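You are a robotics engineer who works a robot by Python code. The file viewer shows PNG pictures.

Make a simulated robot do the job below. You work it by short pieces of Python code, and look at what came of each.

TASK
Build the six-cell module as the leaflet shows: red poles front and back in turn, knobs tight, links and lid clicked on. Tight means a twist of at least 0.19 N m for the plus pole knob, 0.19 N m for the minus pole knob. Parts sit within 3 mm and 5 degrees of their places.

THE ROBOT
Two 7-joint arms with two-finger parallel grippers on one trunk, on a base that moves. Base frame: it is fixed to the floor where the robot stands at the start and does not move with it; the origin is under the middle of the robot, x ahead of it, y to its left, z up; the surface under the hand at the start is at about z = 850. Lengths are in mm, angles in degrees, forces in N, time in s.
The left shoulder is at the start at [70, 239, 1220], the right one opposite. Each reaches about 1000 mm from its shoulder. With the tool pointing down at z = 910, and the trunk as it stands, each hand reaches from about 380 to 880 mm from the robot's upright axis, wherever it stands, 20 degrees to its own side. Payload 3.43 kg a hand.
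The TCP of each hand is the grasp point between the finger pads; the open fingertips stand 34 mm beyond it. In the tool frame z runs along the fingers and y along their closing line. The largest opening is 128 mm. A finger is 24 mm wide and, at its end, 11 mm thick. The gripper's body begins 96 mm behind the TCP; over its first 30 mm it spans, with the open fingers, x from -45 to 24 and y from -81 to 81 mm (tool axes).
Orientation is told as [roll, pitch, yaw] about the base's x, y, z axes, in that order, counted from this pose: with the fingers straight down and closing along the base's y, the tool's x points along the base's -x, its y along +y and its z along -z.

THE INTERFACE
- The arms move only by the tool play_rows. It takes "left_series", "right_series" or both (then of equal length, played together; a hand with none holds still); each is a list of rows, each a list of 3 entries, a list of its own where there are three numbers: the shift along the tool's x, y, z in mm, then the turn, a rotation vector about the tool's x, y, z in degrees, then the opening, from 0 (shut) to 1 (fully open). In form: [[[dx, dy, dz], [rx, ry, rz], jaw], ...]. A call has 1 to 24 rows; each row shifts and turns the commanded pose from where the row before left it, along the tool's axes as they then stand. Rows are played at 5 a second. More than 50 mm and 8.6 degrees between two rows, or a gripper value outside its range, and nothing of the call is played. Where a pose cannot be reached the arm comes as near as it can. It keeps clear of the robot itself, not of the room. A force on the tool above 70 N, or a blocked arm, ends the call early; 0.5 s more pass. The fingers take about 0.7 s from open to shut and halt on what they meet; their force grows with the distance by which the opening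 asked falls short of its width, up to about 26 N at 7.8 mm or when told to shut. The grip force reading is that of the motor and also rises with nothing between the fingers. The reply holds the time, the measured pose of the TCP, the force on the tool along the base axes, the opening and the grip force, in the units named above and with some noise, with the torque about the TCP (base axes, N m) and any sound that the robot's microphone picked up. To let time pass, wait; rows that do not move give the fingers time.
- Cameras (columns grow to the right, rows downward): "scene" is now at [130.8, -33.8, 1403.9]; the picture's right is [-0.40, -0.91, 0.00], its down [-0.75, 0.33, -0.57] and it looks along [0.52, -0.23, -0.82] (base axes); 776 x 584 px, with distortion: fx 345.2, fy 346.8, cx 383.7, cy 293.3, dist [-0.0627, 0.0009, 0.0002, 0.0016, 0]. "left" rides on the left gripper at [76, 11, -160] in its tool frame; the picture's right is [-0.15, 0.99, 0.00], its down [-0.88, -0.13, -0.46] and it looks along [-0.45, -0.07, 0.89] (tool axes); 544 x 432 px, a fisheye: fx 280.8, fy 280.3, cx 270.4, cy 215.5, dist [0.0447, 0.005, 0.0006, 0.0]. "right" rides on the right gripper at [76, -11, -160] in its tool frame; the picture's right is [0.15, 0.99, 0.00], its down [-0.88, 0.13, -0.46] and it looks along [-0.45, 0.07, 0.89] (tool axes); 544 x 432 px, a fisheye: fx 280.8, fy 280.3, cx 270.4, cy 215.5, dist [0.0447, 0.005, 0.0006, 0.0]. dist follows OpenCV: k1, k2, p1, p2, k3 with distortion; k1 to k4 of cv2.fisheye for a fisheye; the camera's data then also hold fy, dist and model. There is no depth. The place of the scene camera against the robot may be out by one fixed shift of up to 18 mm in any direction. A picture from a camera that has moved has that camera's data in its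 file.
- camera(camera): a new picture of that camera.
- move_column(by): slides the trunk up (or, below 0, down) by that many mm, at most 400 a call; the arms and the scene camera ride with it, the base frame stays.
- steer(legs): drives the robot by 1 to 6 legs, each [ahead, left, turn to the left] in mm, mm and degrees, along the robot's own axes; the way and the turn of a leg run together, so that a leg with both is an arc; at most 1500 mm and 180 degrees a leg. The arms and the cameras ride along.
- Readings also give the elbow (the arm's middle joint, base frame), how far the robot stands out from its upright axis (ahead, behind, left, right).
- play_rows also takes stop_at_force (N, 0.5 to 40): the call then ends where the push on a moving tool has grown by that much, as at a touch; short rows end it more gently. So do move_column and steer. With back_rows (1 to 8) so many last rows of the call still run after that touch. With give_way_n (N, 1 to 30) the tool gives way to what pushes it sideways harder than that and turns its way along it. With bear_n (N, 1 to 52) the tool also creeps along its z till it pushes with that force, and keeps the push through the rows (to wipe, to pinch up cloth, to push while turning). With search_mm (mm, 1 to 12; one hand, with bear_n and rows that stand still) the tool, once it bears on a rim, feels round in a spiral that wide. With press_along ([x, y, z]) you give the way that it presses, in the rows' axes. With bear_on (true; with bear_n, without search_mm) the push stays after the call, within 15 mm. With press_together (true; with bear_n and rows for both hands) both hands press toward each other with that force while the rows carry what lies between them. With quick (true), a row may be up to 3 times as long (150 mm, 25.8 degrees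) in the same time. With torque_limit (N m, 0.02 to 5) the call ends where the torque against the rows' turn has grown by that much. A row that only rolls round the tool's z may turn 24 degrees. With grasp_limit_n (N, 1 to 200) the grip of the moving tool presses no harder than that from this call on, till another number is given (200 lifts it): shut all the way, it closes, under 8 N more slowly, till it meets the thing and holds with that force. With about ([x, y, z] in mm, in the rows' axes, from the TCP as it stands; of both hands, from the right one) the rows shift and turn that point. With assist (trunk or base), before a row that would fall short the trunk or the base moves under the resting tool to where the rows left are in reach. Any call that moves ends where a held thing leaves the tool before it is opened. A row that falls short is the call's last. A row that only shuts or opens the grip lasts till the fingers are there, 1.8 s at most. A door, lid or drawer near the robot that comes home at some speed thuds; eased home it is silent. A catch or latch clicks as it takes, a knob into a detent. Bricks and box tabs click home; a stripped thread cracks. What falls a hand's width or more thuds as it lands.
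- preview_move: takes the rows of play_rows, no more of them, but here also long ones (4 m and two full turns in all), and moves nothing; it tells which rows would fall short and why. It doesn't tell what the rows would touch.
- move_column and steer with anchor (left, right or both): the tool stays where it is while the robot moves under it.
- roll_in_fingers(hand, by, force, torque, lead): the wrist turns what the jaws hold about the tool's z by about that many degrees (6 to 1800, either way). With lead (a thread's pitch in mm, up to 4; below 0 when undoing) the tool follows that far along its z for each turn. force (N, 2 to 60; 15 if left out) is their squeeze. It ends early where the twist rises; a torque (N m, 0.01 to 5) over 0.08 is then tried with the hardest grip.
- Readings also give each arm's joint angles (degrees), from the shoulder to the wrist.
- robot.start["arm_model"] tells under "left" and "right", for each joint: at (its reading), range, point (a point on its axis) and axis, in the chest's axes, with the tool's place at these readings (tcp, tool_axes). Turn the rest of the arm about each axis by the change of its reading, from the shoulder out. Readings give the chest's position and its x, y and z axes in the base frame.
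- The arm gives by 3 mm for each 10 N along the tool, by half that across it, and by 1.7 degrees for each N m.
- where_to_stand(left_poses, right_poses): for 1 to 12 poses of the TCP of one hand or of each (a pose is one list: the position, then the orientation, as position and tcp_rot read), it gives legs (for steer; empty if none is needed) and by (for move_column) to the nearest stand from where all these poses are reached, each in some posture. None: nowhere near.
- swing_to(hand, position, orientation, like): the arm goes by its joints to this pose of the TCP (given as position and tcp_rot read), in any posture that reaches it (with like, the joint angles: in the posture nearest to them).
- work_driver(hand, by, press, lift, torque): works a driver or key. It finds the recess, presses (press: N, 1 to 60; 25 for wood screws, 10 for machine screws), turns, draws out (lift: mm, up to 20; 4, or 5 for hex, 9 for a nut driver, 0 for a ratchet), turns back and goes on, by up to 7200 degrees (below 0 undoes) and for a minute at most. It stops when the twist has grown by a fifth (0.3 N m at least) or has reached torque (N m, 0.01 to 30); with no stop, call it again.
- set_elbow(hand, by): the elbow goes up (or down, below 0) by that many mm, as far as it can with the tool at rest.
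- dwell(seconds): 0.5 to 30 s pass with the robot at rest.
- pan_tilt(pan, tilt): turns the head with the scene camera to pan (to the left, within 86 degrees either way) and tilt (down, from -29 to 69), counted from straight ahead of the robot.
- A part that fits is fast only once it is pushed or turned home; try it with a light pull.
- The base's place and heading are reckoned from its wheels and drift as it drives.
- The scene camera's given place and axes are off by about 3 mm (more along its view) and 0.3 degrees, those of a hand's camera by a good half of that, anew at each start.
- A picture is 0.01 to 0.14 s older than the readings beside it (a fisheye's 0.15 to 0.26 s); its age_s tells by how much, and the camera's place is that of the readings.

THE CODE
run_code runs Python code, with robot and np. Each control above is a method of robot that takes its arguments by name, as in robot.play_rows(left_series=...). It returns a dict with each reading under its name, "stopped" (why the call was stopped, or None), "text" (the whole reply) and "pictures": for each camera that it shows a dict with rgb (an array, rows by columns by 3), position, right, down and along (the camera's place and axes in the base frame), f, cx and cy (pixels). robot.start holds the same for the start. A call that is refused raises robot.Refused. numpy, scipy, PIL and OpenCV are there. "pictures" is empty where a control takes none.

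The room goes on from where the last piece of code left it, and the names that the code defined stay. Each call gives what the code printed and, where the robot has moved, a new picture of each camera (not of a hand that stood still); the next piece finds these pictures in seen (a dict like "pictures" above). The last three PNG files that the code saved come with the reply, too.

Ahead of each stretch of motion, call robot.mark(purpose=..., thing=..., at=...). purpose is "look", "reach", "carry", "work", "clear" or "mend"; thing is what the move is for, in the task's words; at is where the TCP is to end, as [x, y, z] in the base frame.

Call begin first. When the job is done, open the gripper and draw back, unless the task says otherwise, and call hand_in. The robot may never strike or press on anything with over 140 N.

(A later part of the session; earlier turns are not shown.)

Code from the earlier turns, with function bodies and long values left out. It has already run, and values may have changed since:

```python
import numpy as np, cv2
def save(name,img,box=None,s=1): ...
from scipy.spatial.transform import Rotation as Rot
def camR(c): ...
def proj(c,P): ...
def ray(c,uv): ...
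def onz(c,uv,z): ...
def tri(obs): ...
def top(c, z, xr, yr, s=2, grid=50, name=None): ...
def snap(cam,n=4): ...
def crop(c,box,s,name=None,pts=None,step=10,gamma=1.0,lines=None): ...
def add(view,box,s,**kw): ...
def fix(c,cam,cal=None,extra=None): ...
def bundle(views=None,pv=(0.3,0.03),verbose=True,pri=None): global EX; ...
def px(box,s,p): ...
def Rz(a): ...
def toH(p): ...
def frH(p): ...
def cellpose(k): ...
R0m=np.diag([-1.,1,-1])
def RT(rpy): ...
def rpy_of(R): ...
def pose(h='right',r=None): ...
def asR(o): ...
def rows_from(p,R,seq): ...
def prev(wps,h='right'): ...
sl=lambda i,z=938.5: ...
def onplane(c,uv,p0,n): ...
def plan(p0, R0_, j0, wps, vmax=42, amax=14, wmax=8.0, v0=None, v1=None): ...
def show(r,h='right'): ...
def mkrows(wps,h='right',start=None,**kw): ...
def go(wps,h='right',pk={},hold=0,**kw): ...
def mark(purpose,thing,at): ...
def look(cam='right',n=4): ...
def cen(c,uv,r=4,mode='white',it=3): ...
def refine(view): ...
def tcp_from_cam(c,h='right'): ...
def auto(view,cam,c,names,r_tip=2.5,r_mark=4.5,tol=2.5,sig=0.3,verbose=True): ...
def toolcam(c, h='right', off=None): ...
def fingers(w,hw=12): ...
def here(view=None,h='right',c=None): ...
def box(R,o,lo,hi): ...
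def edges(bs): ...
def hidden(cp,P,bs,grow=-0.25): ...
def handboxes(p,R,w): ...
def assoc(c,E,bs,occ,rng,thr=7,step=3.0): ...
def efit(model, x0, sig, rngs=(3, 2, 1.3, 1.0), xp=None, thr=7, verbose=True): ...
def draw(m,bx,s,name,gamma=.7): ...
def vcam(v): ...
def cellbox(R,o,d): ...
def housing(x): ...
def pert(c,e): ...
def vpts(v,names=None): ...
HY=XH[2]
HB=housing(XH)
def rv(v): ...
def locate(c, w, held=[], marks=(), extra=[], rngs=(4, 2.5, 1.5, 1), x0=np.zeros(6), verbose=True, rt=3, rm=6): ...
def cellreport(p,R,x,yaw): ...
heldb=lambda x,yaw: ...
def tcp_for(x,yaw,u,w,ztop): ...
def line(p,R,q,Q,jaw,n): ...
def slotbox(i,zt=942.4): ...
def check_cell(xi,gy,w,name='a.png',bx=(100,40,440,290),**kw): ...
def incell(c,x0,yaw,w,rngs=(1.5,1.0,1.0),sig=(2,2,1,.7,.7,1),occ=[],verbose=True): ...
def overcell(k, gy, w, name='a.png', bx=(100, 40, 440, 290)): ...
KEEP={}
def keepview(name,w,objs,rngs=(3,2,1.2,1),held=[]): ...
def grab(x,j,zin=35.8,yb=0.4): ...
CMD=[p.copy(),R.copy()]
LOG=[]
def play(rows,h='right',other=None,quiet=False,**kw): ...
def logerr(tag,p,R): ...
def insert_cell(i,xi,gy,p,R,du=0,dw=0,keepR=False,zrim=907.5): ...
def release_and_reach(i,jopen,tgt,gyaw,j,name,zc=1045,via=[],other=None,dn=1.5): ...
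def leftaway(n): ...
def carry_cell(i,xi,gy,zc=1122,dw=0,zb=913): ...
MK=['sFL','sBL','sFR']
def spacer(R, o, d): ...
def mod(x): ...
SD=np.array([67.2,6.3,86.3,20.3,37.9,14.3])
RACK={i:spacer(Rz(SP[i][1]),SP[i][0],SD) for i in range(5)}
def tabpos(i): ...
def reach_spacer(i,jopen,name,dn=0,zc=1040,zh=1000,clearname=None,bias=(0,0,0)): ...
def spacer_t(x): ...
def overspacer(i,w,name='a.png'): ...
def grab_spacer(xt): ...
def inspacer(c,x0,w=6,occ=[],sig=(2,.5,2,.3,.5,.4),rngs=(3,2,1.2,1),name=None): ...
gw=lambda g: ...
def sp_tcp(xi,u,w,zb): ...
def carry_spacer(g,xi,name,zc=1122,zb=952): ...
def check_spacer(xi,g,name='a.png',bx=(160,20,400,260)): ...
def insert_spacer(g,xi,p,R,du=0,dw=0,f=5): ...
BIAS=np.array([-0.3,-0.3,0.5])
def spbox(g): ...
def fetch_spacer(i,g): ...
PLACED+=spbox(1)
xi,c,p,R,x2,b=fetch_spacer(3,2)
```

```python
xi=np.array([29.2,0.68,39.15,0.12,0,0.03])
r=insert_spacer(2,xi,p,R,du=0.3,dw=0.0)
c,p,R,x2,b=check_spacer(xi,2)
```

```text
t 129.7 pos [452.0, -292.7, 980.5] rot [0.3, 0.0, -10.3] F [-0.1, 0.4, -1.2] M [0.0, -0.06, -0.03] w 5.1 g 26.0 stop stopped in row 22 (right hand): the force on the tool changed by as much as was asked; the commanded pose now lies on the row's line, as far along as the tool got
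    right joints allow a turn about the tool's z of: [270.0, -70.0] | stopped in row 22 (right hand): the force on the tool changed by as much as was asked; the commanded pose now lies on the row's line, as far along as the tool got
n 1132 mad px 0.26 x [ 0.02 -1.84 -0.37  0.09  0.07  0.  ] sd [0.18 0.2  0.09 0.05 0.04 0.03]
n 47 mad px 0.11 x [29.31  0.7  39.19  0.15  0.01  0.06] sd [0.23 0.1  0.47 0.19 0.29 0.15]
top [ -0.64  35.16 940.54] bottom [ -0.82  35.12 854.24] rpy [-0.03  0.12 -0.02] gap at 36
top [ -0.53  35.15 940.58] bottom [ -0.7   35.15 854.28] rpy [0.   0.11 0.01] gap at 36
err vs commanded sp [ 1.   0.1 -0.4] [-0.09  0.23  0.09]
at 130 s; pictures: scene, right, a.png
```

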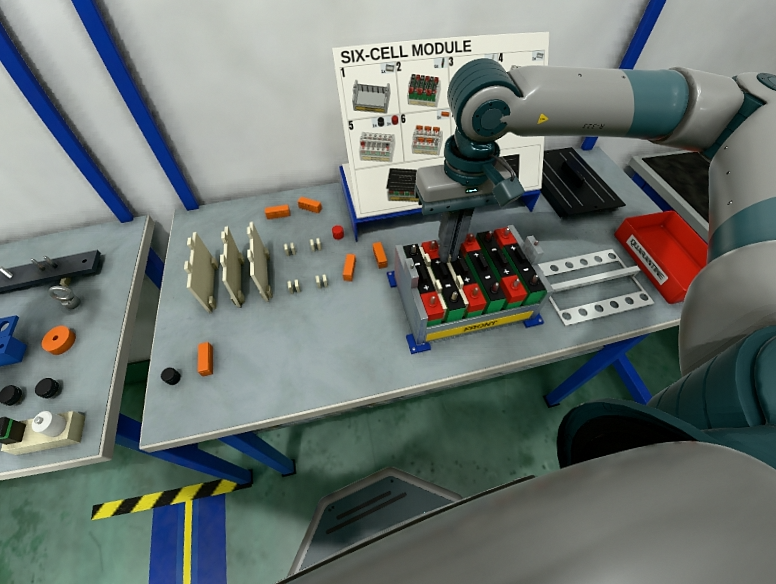

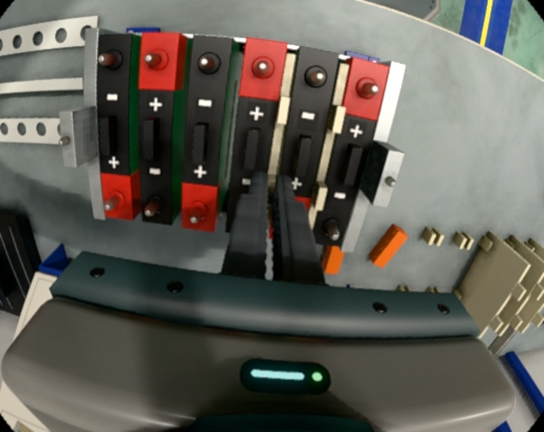

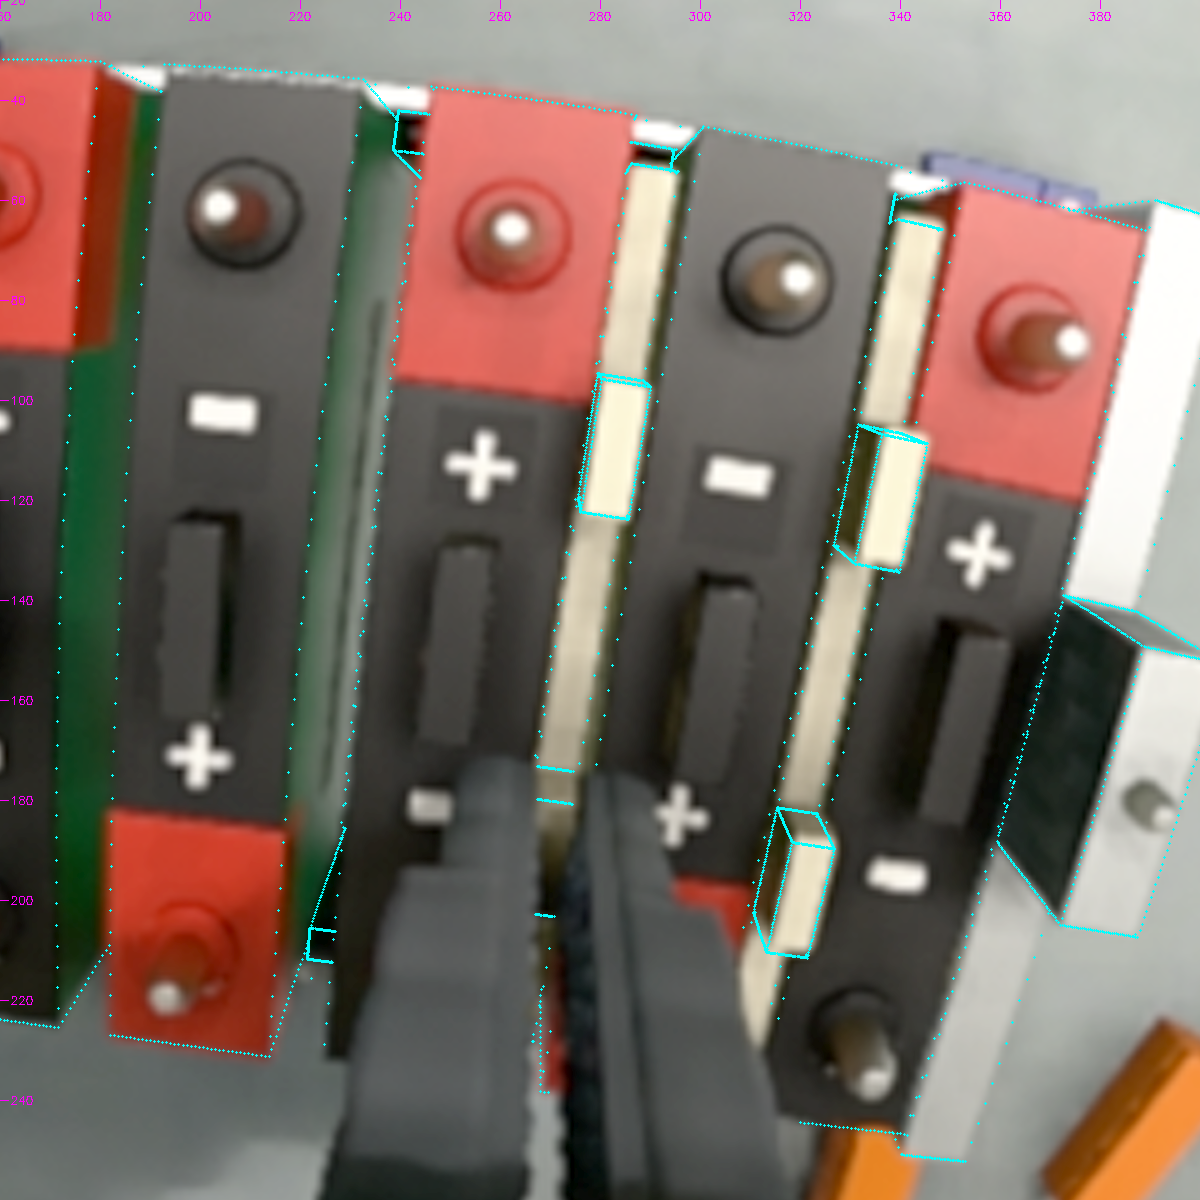

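```python
BIAS=np.array([0.9,0.2,0.5])
def do_spacer(i,g):
    xi,c,p,R,x2,b=fetch_spacer(i,g)
    xi=(xi+2*x2)/3; e=LOG[-1][1]-BIAS
    assert abs(b[0])<4 and abs(b[1]-gw(g))<3.5 and b[2]>947
    r=insert_spacer(g,xi,p,R,du=0.4*e[0],dw=0.4*e[1])
    c,p,R,x2,b=check_spacer(xi,g,'c.png'); return p,R,b
PLACED+=spbox(2)
p,R,b=do_spacer(2,3)
```

```text
t 133.4 pos [654.4, 15.6, 1001.5] rot [0.0, -0.2, -10.4] F [-0.8, -0.2, -0.2] M [0.01, 0.02, 0.02] w 21.3 g 0.1 stop None
    right joints allow a turn about the tool's z of: [270.0, -70.0]
n 345 mad px 0.17 x [ 0.7   0.09 -1.61 -0.05 -0.01 -0.09] sd [0.33 0.37 0.26 0.08 0.08 0.06]
spacer in tool [27.52 -0.72 64.27 -0.1   0.14 -0.09]
err vs commanded oversp [-0.6  1.8  0.4] [-0.21  0.2   0.  ]
t 135.0 pos [657.9, 13.4, 976.5] rot [0.0, -0.3, -10.4] F [-0.7, -2.2, 0.6] M [-0.23, 0.05, 0.0] w 5.1 g 26.2 stop None
    right joints allow a turn about the tool's z of: [270.0, -70.0]
n 70 mad px 0.14 x [29.99  0.4  39.01  0.15  0.02  0.03] sd [0.25 0.09 0.86 0.2  0.29 0.11]
t 139.4 pos [448.5, -326.3, 1078.1] rot [0.0, 0.1, -10.1] F [0.5, -0.3, -1.6] M [0.06, -0.04, 0.03] w 5.0 g 26.8 stop None
    right joints allow a turn about the tool's z of: [280.0, -70.0]
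n 934 mad px 0.3 x [-0.42 -1.06  0.54 -0.06  0.13  0.08] sd [0.37 0.4  0.18 0.08 0.06 0.04]
{'sFL': [0.1, -0.4]}
n 76 mad px 0.11 x [29.99  0.74 38.93  0.21  0.    0.01] sd [0.23 0.08 0.47 0.19 0.29 0.11]
top [   0.09    1.24 1037.22] bottom [ -0.19   0.68 950.92] rpy [-0.37  0.19  0.08] gap at 0
top [   0.09    0.9  1037.15] bottom [ -0.21   0.43 950.85] rpy [-0.31  0.2   0.05] gap at 0
err vs commanded sp [ 1.1  1.3 -0.8] [-0.31  0.2   0.05]
t 144.6 pos [447.3, -326.5, 982.6] rot [0.4, 0.1, -10.2] F [-0.1, -0.5, -0.8] M [0.0, -0.04, -0.02] w 5.0 g 25.3 stop stopped in row 22 (right hand): the force on the tool changed by as much as was asked; the commanded pose now lies on the row's line, as far along as the tool got
    right joints allow a turn about the tool's z of: [270.0, -60.0] | stopped in row 22 (right hand): the force on the tool changed by as much as was asked; the commanded pose now lies on the row's line, as far along as the tool got
n 1270 mad px 0.29 x [-0.57 -0.44  0.26  0.06  0.09  0.  ] sd [0.17 0.19 0.07 0.05 0.04 0.03]
n 20 mad px 0.18 x [30.04  0.7  38.93  0.2   0.01  0.04] sd [0.23 0.16 0.48 0.2  0.29 0.27]
top [ -0.63   0.81 940.75] bottom [ -0.55   0.99 854.45] rpy [ 0.12 -0.05  0.05] gap at 0
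top [ -0.58   0.73 940.72] bottom [ -0.49   0.93 854.42] rpy [ 0.13 -0.06  0.08] gap at 0
err vs commanded sp [ 0.1  1.  -0.4] [-0.18  0.15  0.13]
at 145 s; pictures: scene, right, b.png, a.png, c.png
```

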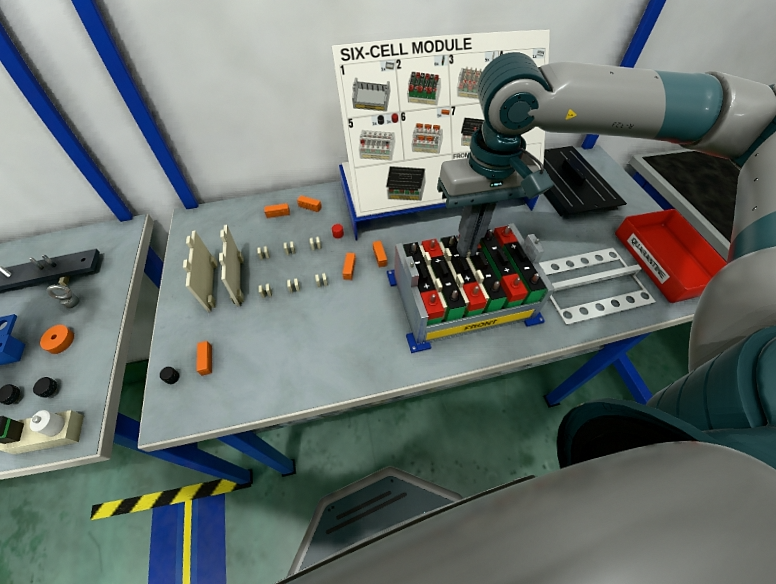

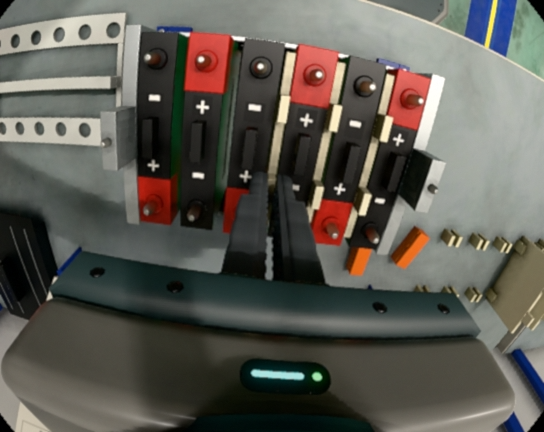

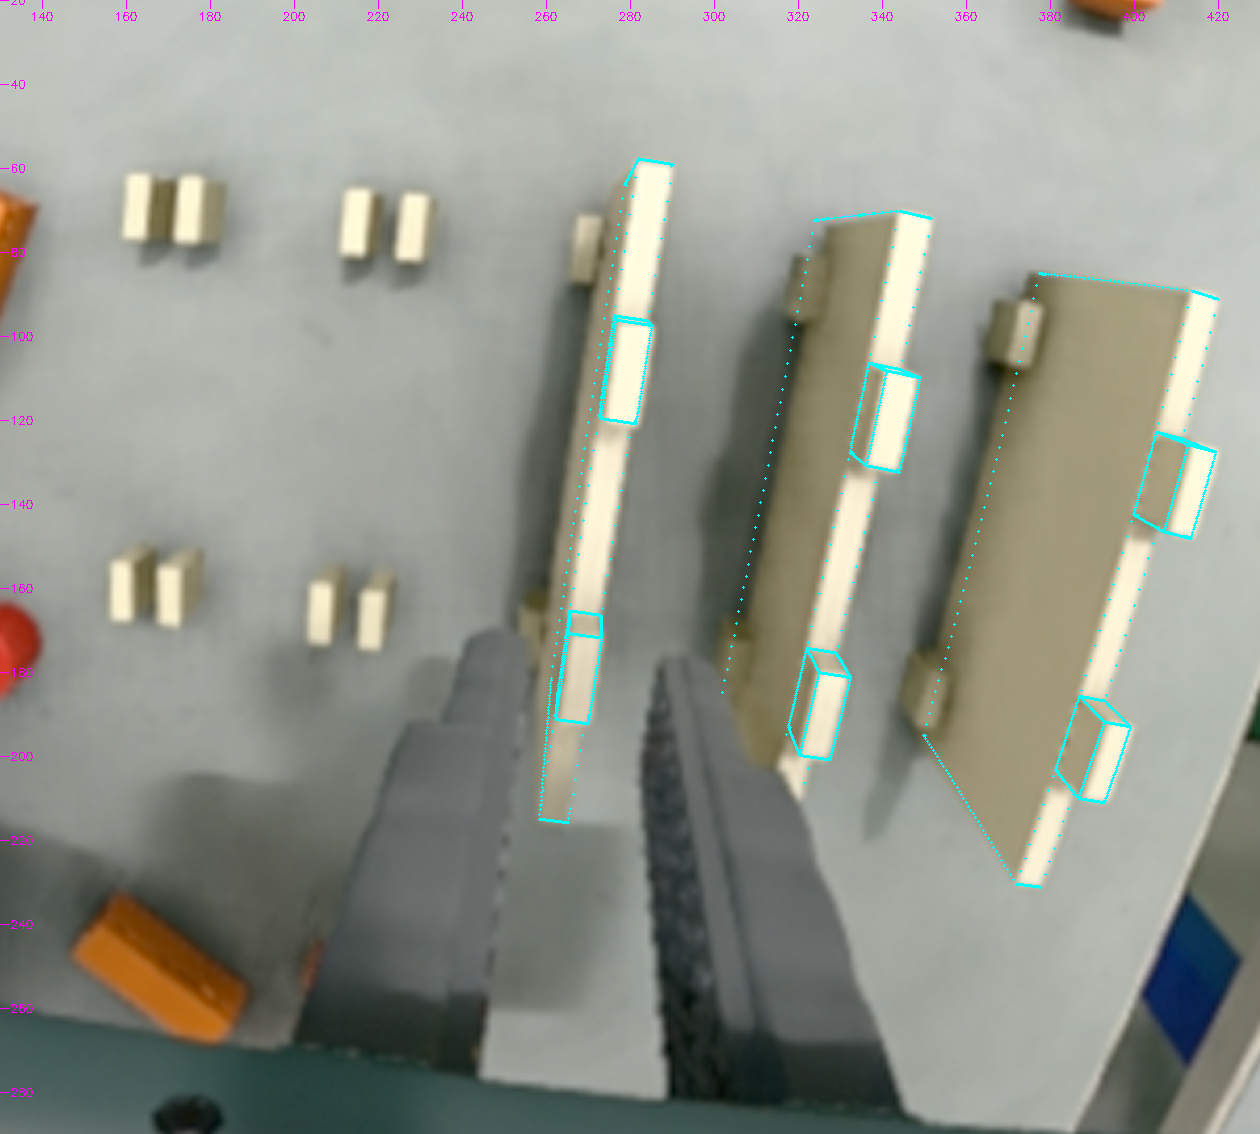

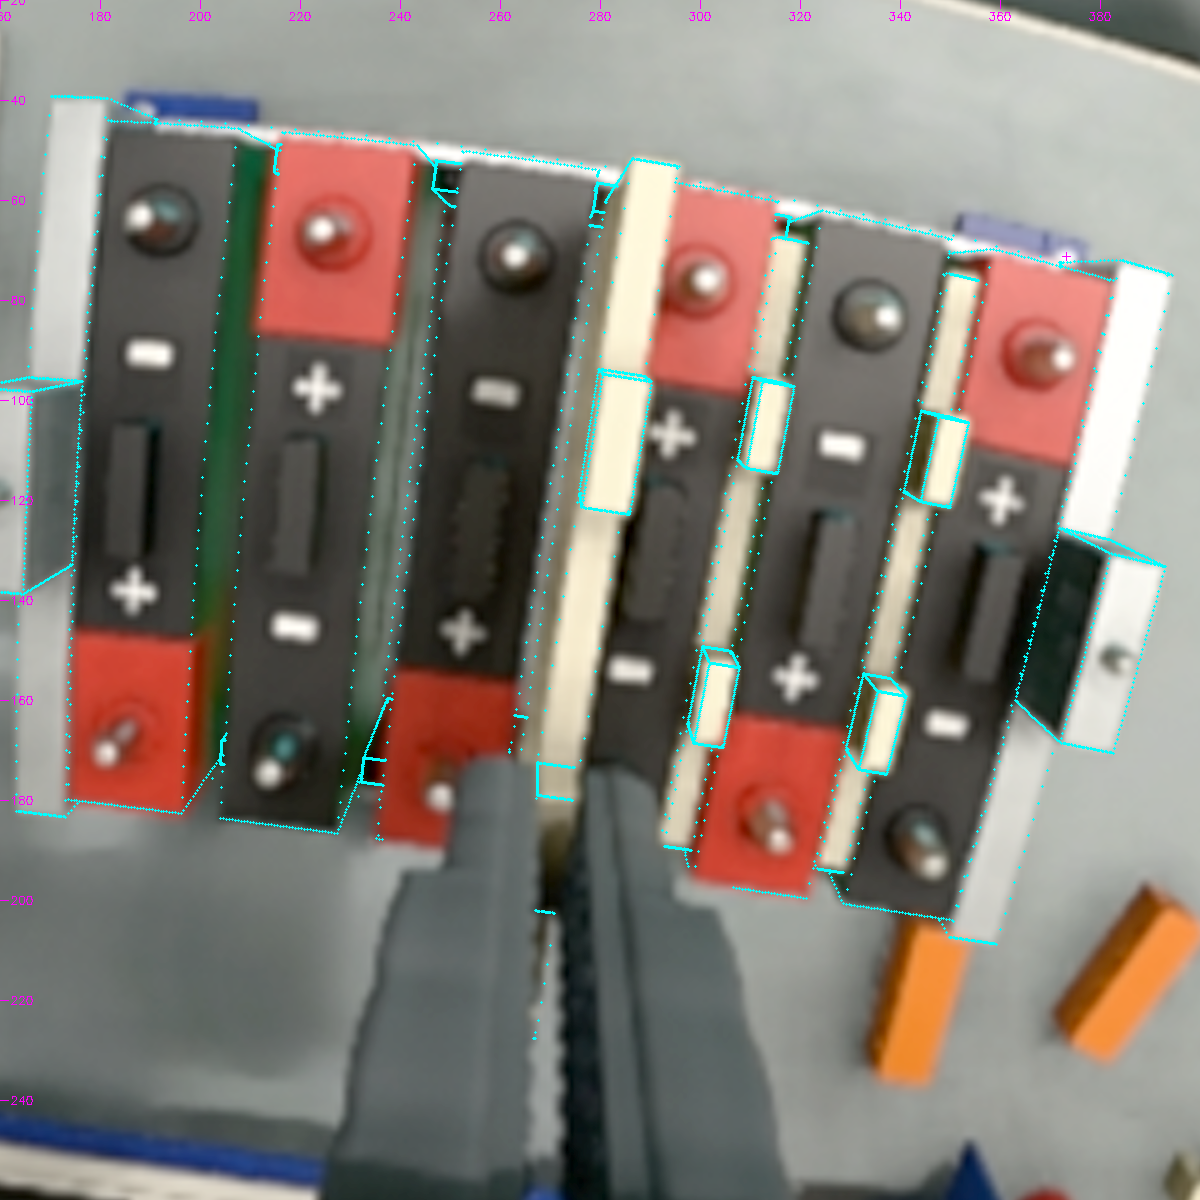

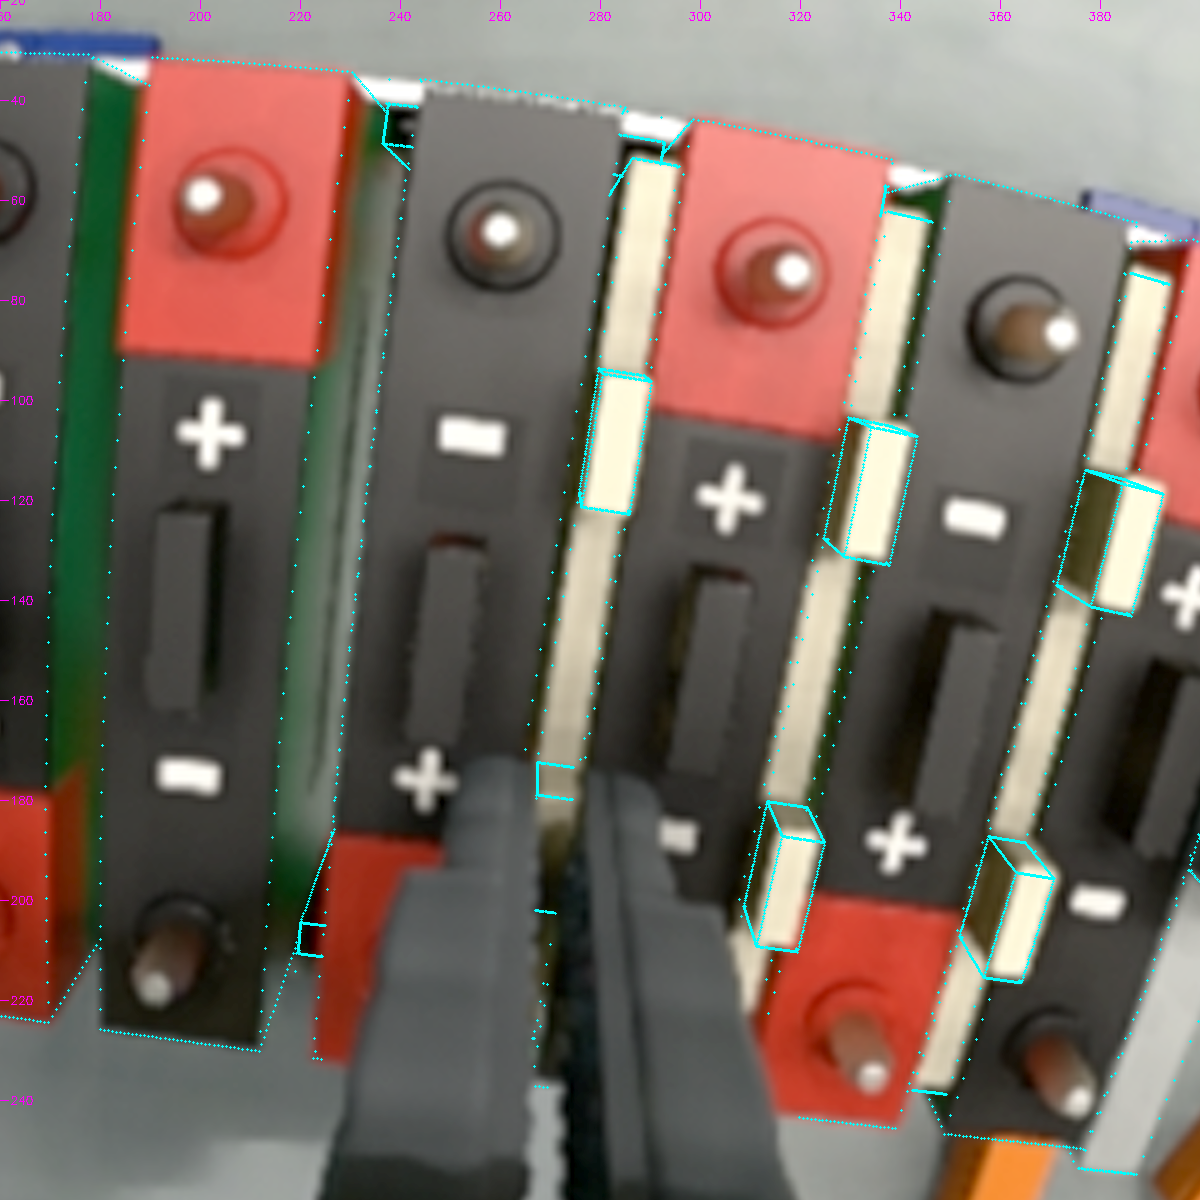

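```python
import os
def grab_spacer(xt):
    d=np.array([(xt[0]-30.5)*.9,(xt[1]-0.4)*.7+0.6,xt[2]-39.3]); j=0.13
    rows=[[[d[0]*.6,d[1]*.6,d[2]*.3],[0,0,0],0.15],[[d[0]*.4,d[1]*.4,d[2]*.4],[0,0,0],j],[[0,0,d[2]*.2],[0,0,0],j],[[0,0,d[2]*.1],[0,0,0],j],[[0,0,0],[0,0,0],0.0]]
    return play(rows)
_draw=draw
def draw(m,bx,s,name,gamma=.7): return _draw(m,bx,s,None if name in MUTE else name,gamma)
MUTE={'a.png','b.png'}
BIAS=np.array([0.7,0.6,0]); PLACED+=spbox(3)
p,R,b=do_spacer(1,4)
```

```text
t 148.7 pos [668.2, 66.2, 1001.6] rot [-0.3, -0.1, -10.2] F [0.7, -0.5, 0.0] M [0.0, -0.03, 0.03] w 21.0 g 0.0 stop None
    right joints allow a turn about the tool's z of: [270.0, -60.0]
n 293 mad px 0.2 x [ 2.22  0.77 -0.29 -0.02  0.31  0.14] sd [0.28 0.38 0.27 0.09 0.06 0.05]
spacer in tool [30.52 -3.3  63.85 -0.64  0.15  0.06]
err vs commanded oversp [0.7 5.9 0.7] [-0.71  0.13  0.22]
t 151.3 pos [666.3, 61.5, 976.8] rot [0.2, -0.2, -10.5] F [0.8, 3.0, 0.2] M [0.23, -0.06, -0.01] w 5.4 g 26.0 stop None
    right joints allow a turn about the tool's z of: [270.0, -60.0]
n 86 mad px 0.15 x [29.53  0.82 39.48 -0.02  0.01  0.03] sd [0.24 0.09 0.86 0.19 0.29 0.12]
t 156.3 pos [441.0, -363.5, 1079.2] rot [-0.3, -0.1, -10.4] F [0.3, 0.1, 0.2] M [-0.01, -0.01, 0.0] w 5.1 g 25.7 stop None
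    right joints allow a turn about the tool's z of: [280.0, -60.0]
n 1033 mad px 0.38 x [-0.07 -0.81  0.64 -0.05  0.2   0.14] sd [0.38 0.41 0.19 0.07 0.06 0.04]
{'sFL': [0.4, -0.7]}
n 83 mad px 0.14 x [29.53  0.9  39.49 -0.04  0.03  0.01] sd [0.23 0.08 0.48 0.19 0.29 0.11]
top [   0.82  -35.55 1038.08] bottom [  0.82 -36.44 951.78] rpy [-0.59 -0.   -0.16] gap at -36
top [   0.82  -35.62 1038.09] bottom [  0.85 -36.54 951.79] rpy [-0.61 -0.02 -0.17] gap at -36
err vs commanded sp [ 1.5  1.3 -0.2] [-0.6  -0.02 -0.17]
t 161.5 pos [440.4, -362.4, 981.7] rot [0.7, -0.4, -10.3] F [0.3, 0.9, 0.3] M [0.01, -0.02, 0.01] w 5.1 g 25.4 stop stopped in row 22 (right hand): the force on the tool changed by as much as was asked; the commanded pose now lies on the row's line, as far along as the tool got
    right joints allow a turn about the tool's z of: [280.0, -60.0] | stopped in row 22 (right hand): the force on the tool changed by as much as was asked; the commanded pose now lies on the row's line, as far along as the tool got
n 1274 mad px 0.27 x [-0.09 -0.37 -0.4   0.03  0.22 -0.05] sd [0.17 0.19 0.08 0.05 0.04 0.03]
n 54 mad px 0.18 x [29.42  0.76 39.46  0.04  0.04 -0.06] sd [0.23 0.1  0.48 0.19 0.29 0.15]
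top [ -0.38 -34.16 939.7 ] bottom [ -0.04 -33.78 853.41] rpy [ 0.25 -0.22 -0.01] gap at -36
top [ -0.49 -34.05 939.67] bottom [ -0.13 -33.56 853.37] rpy [ 0.32 -0.24 -0.09] gap at -36
err vs commanded sp [0.6 1.6 0.2] [-0.28 -0.26 -0.26]
at 162 s; pictures: scene, right, c.png
```

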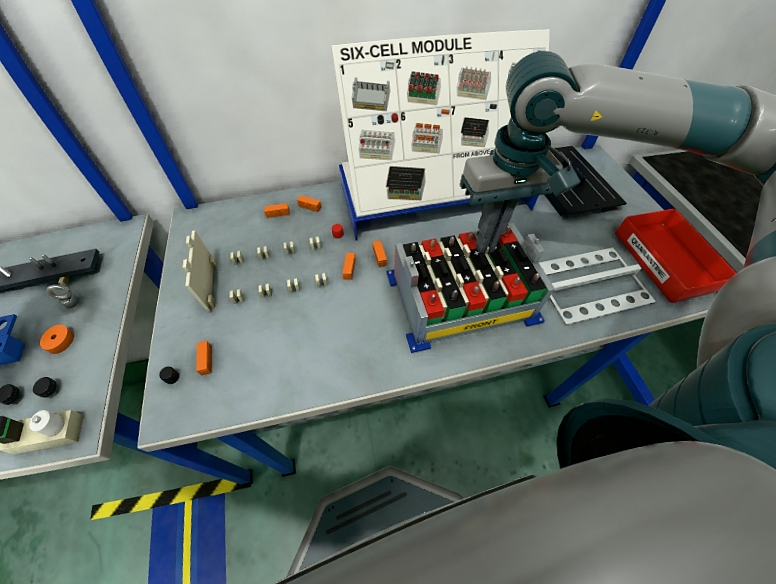

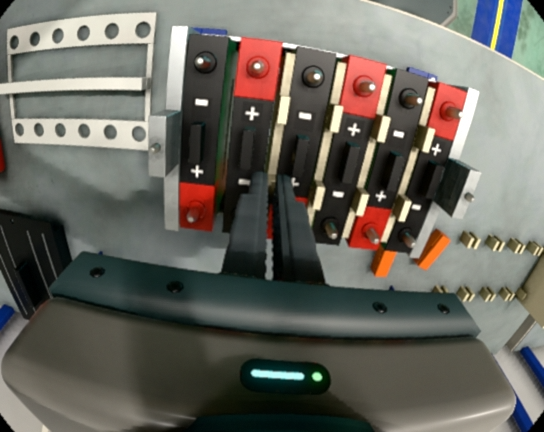

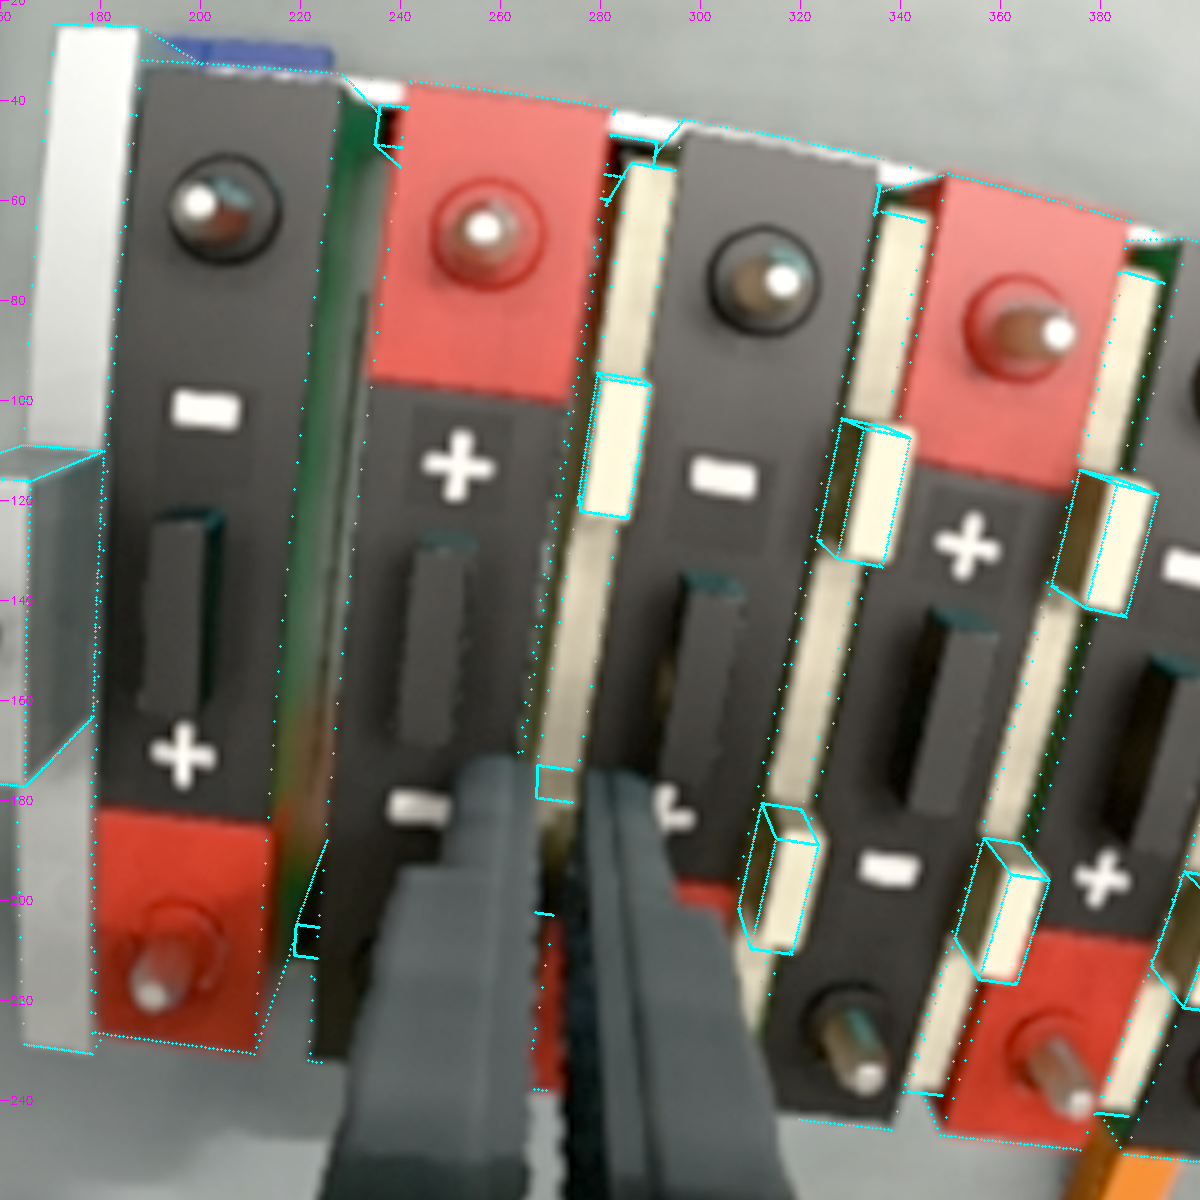

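```python
r=play([[[0,-1.8,0],[-0.25*-1,0,0],0.0]])
xi=np.array([29.5,0.8,39.45,0.0,0.02,0.0])
c,p,R,x2,b=check_spacer(xi,4,'a.png')
```

```text
t 162.1 pos [439.8, -363.3, 981.3] rot [0.1, -0.2, -10.2] F [-0.1, -0.9, 0.0] M [0.02, -0.05, -0.01] w 5.1 g 25.9 stop None
    right joints allow a turn about the tool's z of: [280.0, -60.0]
n 1265 mad px 0.28 x [ 0.32 -2.23 -0.08  0.15  0.09 -0.07] sd [0.18 0.19 0.08 0.05 0.04 0.03]
n 54 mad px 0.16 x [29.43  0.76 39.42  0.06  0.04 -0.06] sd [0.24 0.1  0.48 0.19 0.29 0.15]
top [ -0.68 -34.6  940.12] bottom [ -0.4  -34.59 853.83] rpy [ 0.01 -0.19 -0.04] gap at -36
top [ -0.75 -34.56 940.1 ] bottom [ -0.44 -34.45 853.8 ] rpy [ 0.07 -0.21 -0.1 ] gap at -36
err vs commanded sp [0.3 3.1 0.6] [-0.25 -0.22 -0.29]
at 162 s; pictures: scene
```

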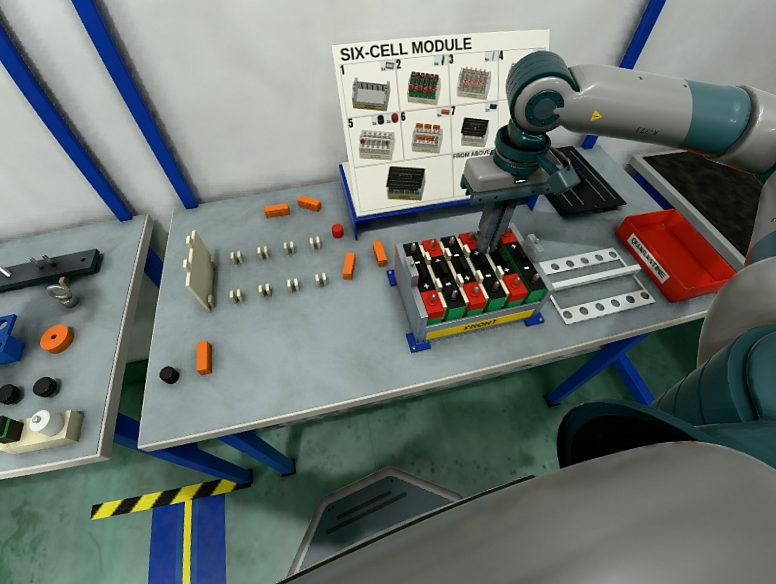

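```python
def insert_spacer(g,xi,p,R,du=0,dw=0,f=5):
    q1,Q=sp_tcp(xi,du,gw(g)+dw,948); q2,_=sp_tcp(xi,du,gw(g)+dw,850)
    Q=Rz(HY)@rv([-0.25,0,0])@Rz(-HY)@Q
    return play(rows_from(p,R,line(p,R,q1,Q,0,2)+line(q1,Q,q2,Q,0,20)),stop_at_force=f)
BIAS=np.array([0.9,1.2,0]); PLACED+=spacer(Rz(HY),frH([-0.5,-34.6,940.5]),SD)
p,R,b=do_spacer(0,5)
```

```text
t 167.4 pos [676.7, 121.1, 1001.2] rot [0.2, -0.2, -10.2] F [0.9, -0.2, 1.4] M [-0.02, -0.01, 0.02] w 21.4 g 0.0 stop None
    right joints allow a turn about the tool's z of: [280.0, -60.0]
n 108 mad px 0.21 x [ 0.72 -0.05 -1.25  0.01 -0.07  0.01] sd [0.38 0.5  0.82 0.1  0.09 0.07]
spacer in tool [28.44 -0.03 63.51  0.2   0.1  -0.02]
err vs commanded oversp [ 1.6  2.5 -1.1] [-0.11 -0.08 -0.2 ]
t 169.1 pos [677.6, 121.9, 978.2] rot [-0.3, 0.0, -10.4] F [-0.1, -2.3, 0.9] M [-0.11, 0.02, 0.01] w 5.0 g 25.7 stop None
    right joints allow a turn about the tool's z of: [280.0, -60.0]
n 73 mad px 0.2 x [29.35  0.31 39.8   0.16 -0.02 -0.  ] sd [0.23 0.09 0.81 0.19 0.29 0.12]
t 174.6 pos [434.4, -396.0, 1079.7] rot [0.0, 0.0, -10.4] F [-0.5, -0.4, -0.6] M [0.0, -0.02, -0.01] w 5.2 g 25.7 stop None
    right joints allow a turn about the tool's z of: [280.0, -50.0]
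n 1031 mad px 0.27 x [-1.29 -0.92  0.03 -0.    0.09 -0.03] sd [0.39 0.43 0.24 0.07 0.07 0.05]
{'sFL': [1.1, -1.2]}
n 76 mad px 0.11 x [29.37  0.63 39.83  0.23 -0.03 -0.01] sd [0.23 0.08 0.46 0.19 0.29 0.11]
top [  -0.62  -70.39 1039.01] bottom [ -0.57 -70.88 952.71] rpy [-0.32 -0.03 -0.02] gap at -72
top [  -0.59  -70.71 1039.04] bottom [ -0.56 -71.09 952.74] rpy [-0.25 -0.03 -0.02] gap at -72
err vs commanded sp [0.3 2.7 0.8] [-0.25 -0.03 -0.02]
t 179.7 pos [433.9, -397.7, 983.7] rot [-0.1, -0.1, -10.4] F [-0.3, 0.0, -0.1] M [-0.04, -0.05, 0.07] w 5.2 g 25.3 stop stopped in row 22 (right hand): the force on the tool changed by as much as was asked; the commanded pose now lies on the row's line, as far along as the tool got
    right joints allow a turn about the tool's z of: [280.0, -50.0] | stopped in row 22 (right hand): the force on the tool changed by as much as was asked; the commanded pose now lies on the row's line, as far along as the tool got
n 1313 mad px 0.27 x [-0.53 -0.72  0.67  0.06  0.11  0.08] sd [0.17 0.2  0.12 0.05 0.04 0.03]
n 52 mad px 0.13 x [29.47  0.55 39.79  0.25 -0.02 -0.08] sd [0.21 0.09 0.47 0.19 0.29 0.15]
top [ -0.9  -71.24 942.21] bottom [ -0.75 -71.89 855.91] rpy [-0.43 -0.1   0.07] gap at -72
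top [ -0.79 -71.26 942.19] bottom [ -0.63 -71.85 855.89] rpy [-0.39 -0.11 -0.  ] gap at -72
err vs commanded sp [-0.3  2.6 -0.8] [-0.39 -0.14 -0.03]
at 180 s; pictures: scene, right, c.png
```

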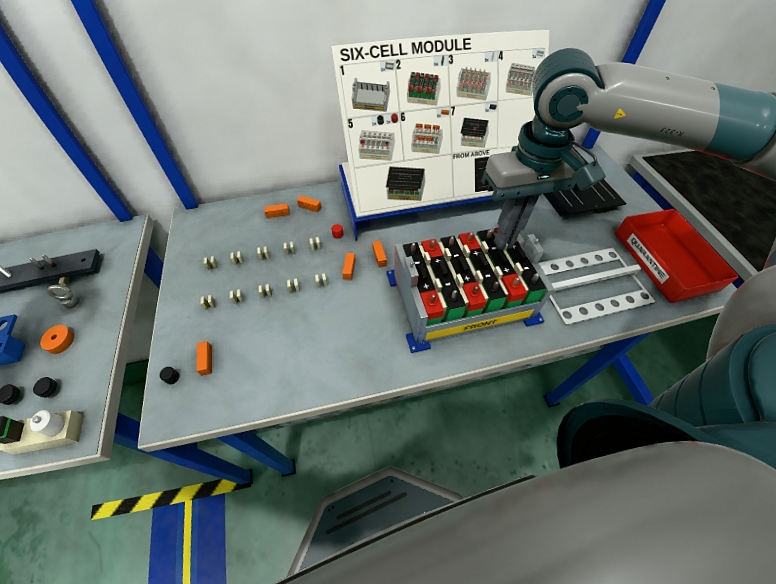

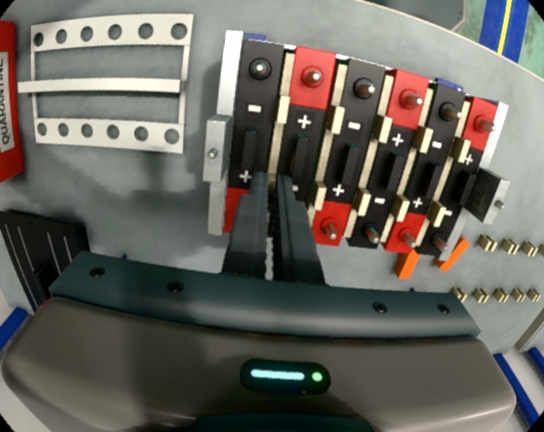

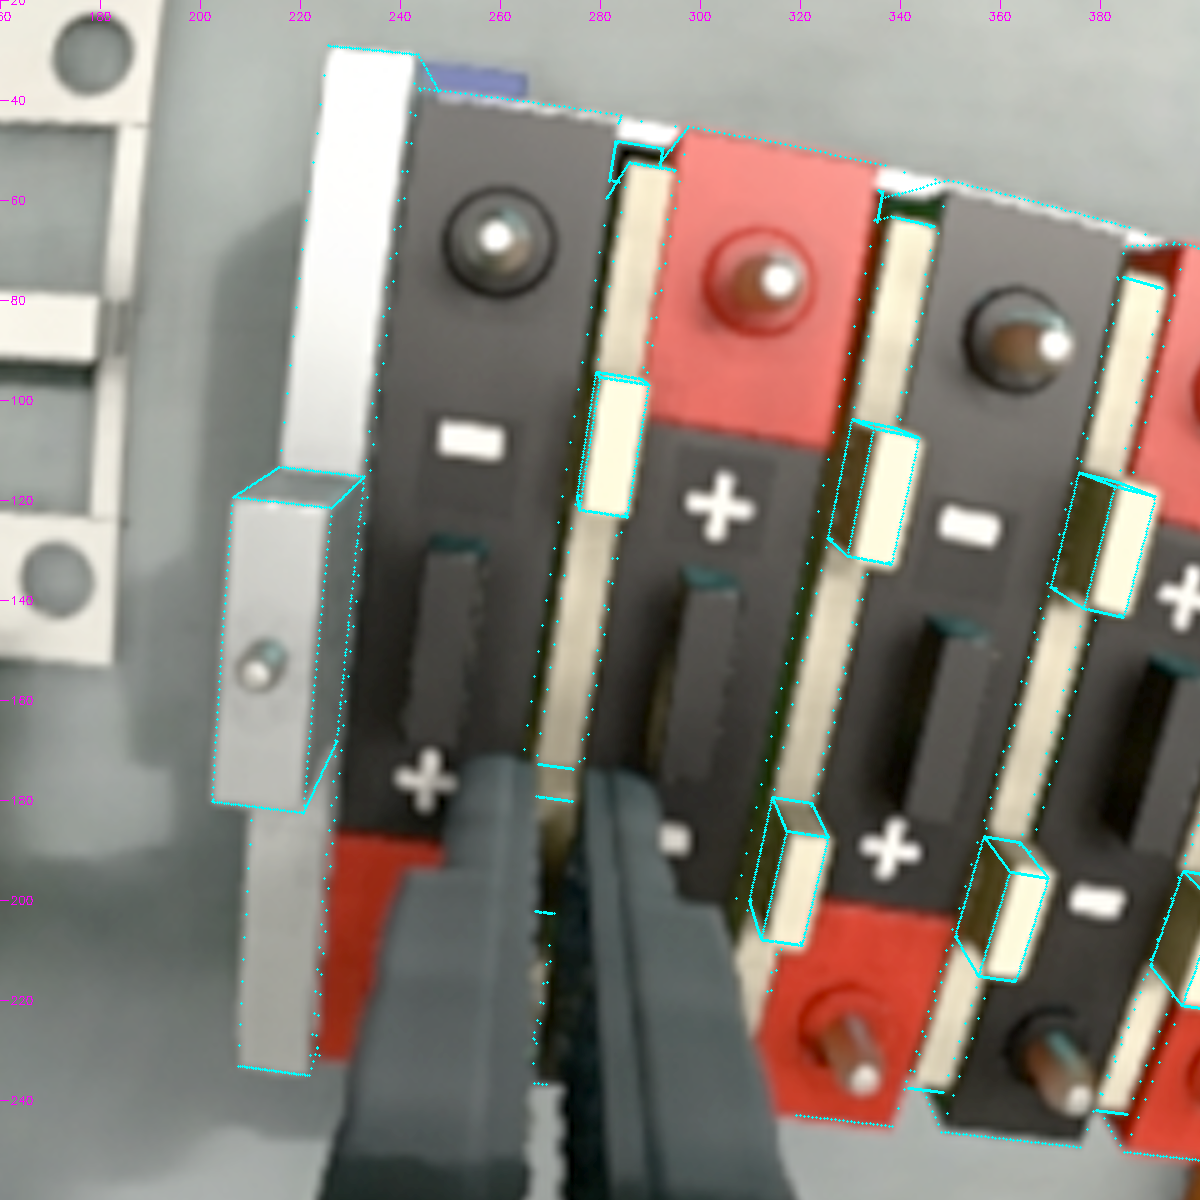

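```python
PLACED+=spbox(5); MUTE=set()
c=look(); p,R,m=locate(c,5.5,[],MK,verbose=False); KEEP['sp5']=(m['c'],m['occ'])
Sx=look('scene',8)
crop(Sx,(530,235,670,335),11,'a.png',gamma=1.3)
crop(KEEP['sp5'][0],(5,0,215,170),7,'b.png',gamma=1.3)
crop(Sx,(335,45,555,165),7,'c.png',gamma=1.5,step=100);
```

```text
at 180 s; pictures: a.png, b.png, c.png
```

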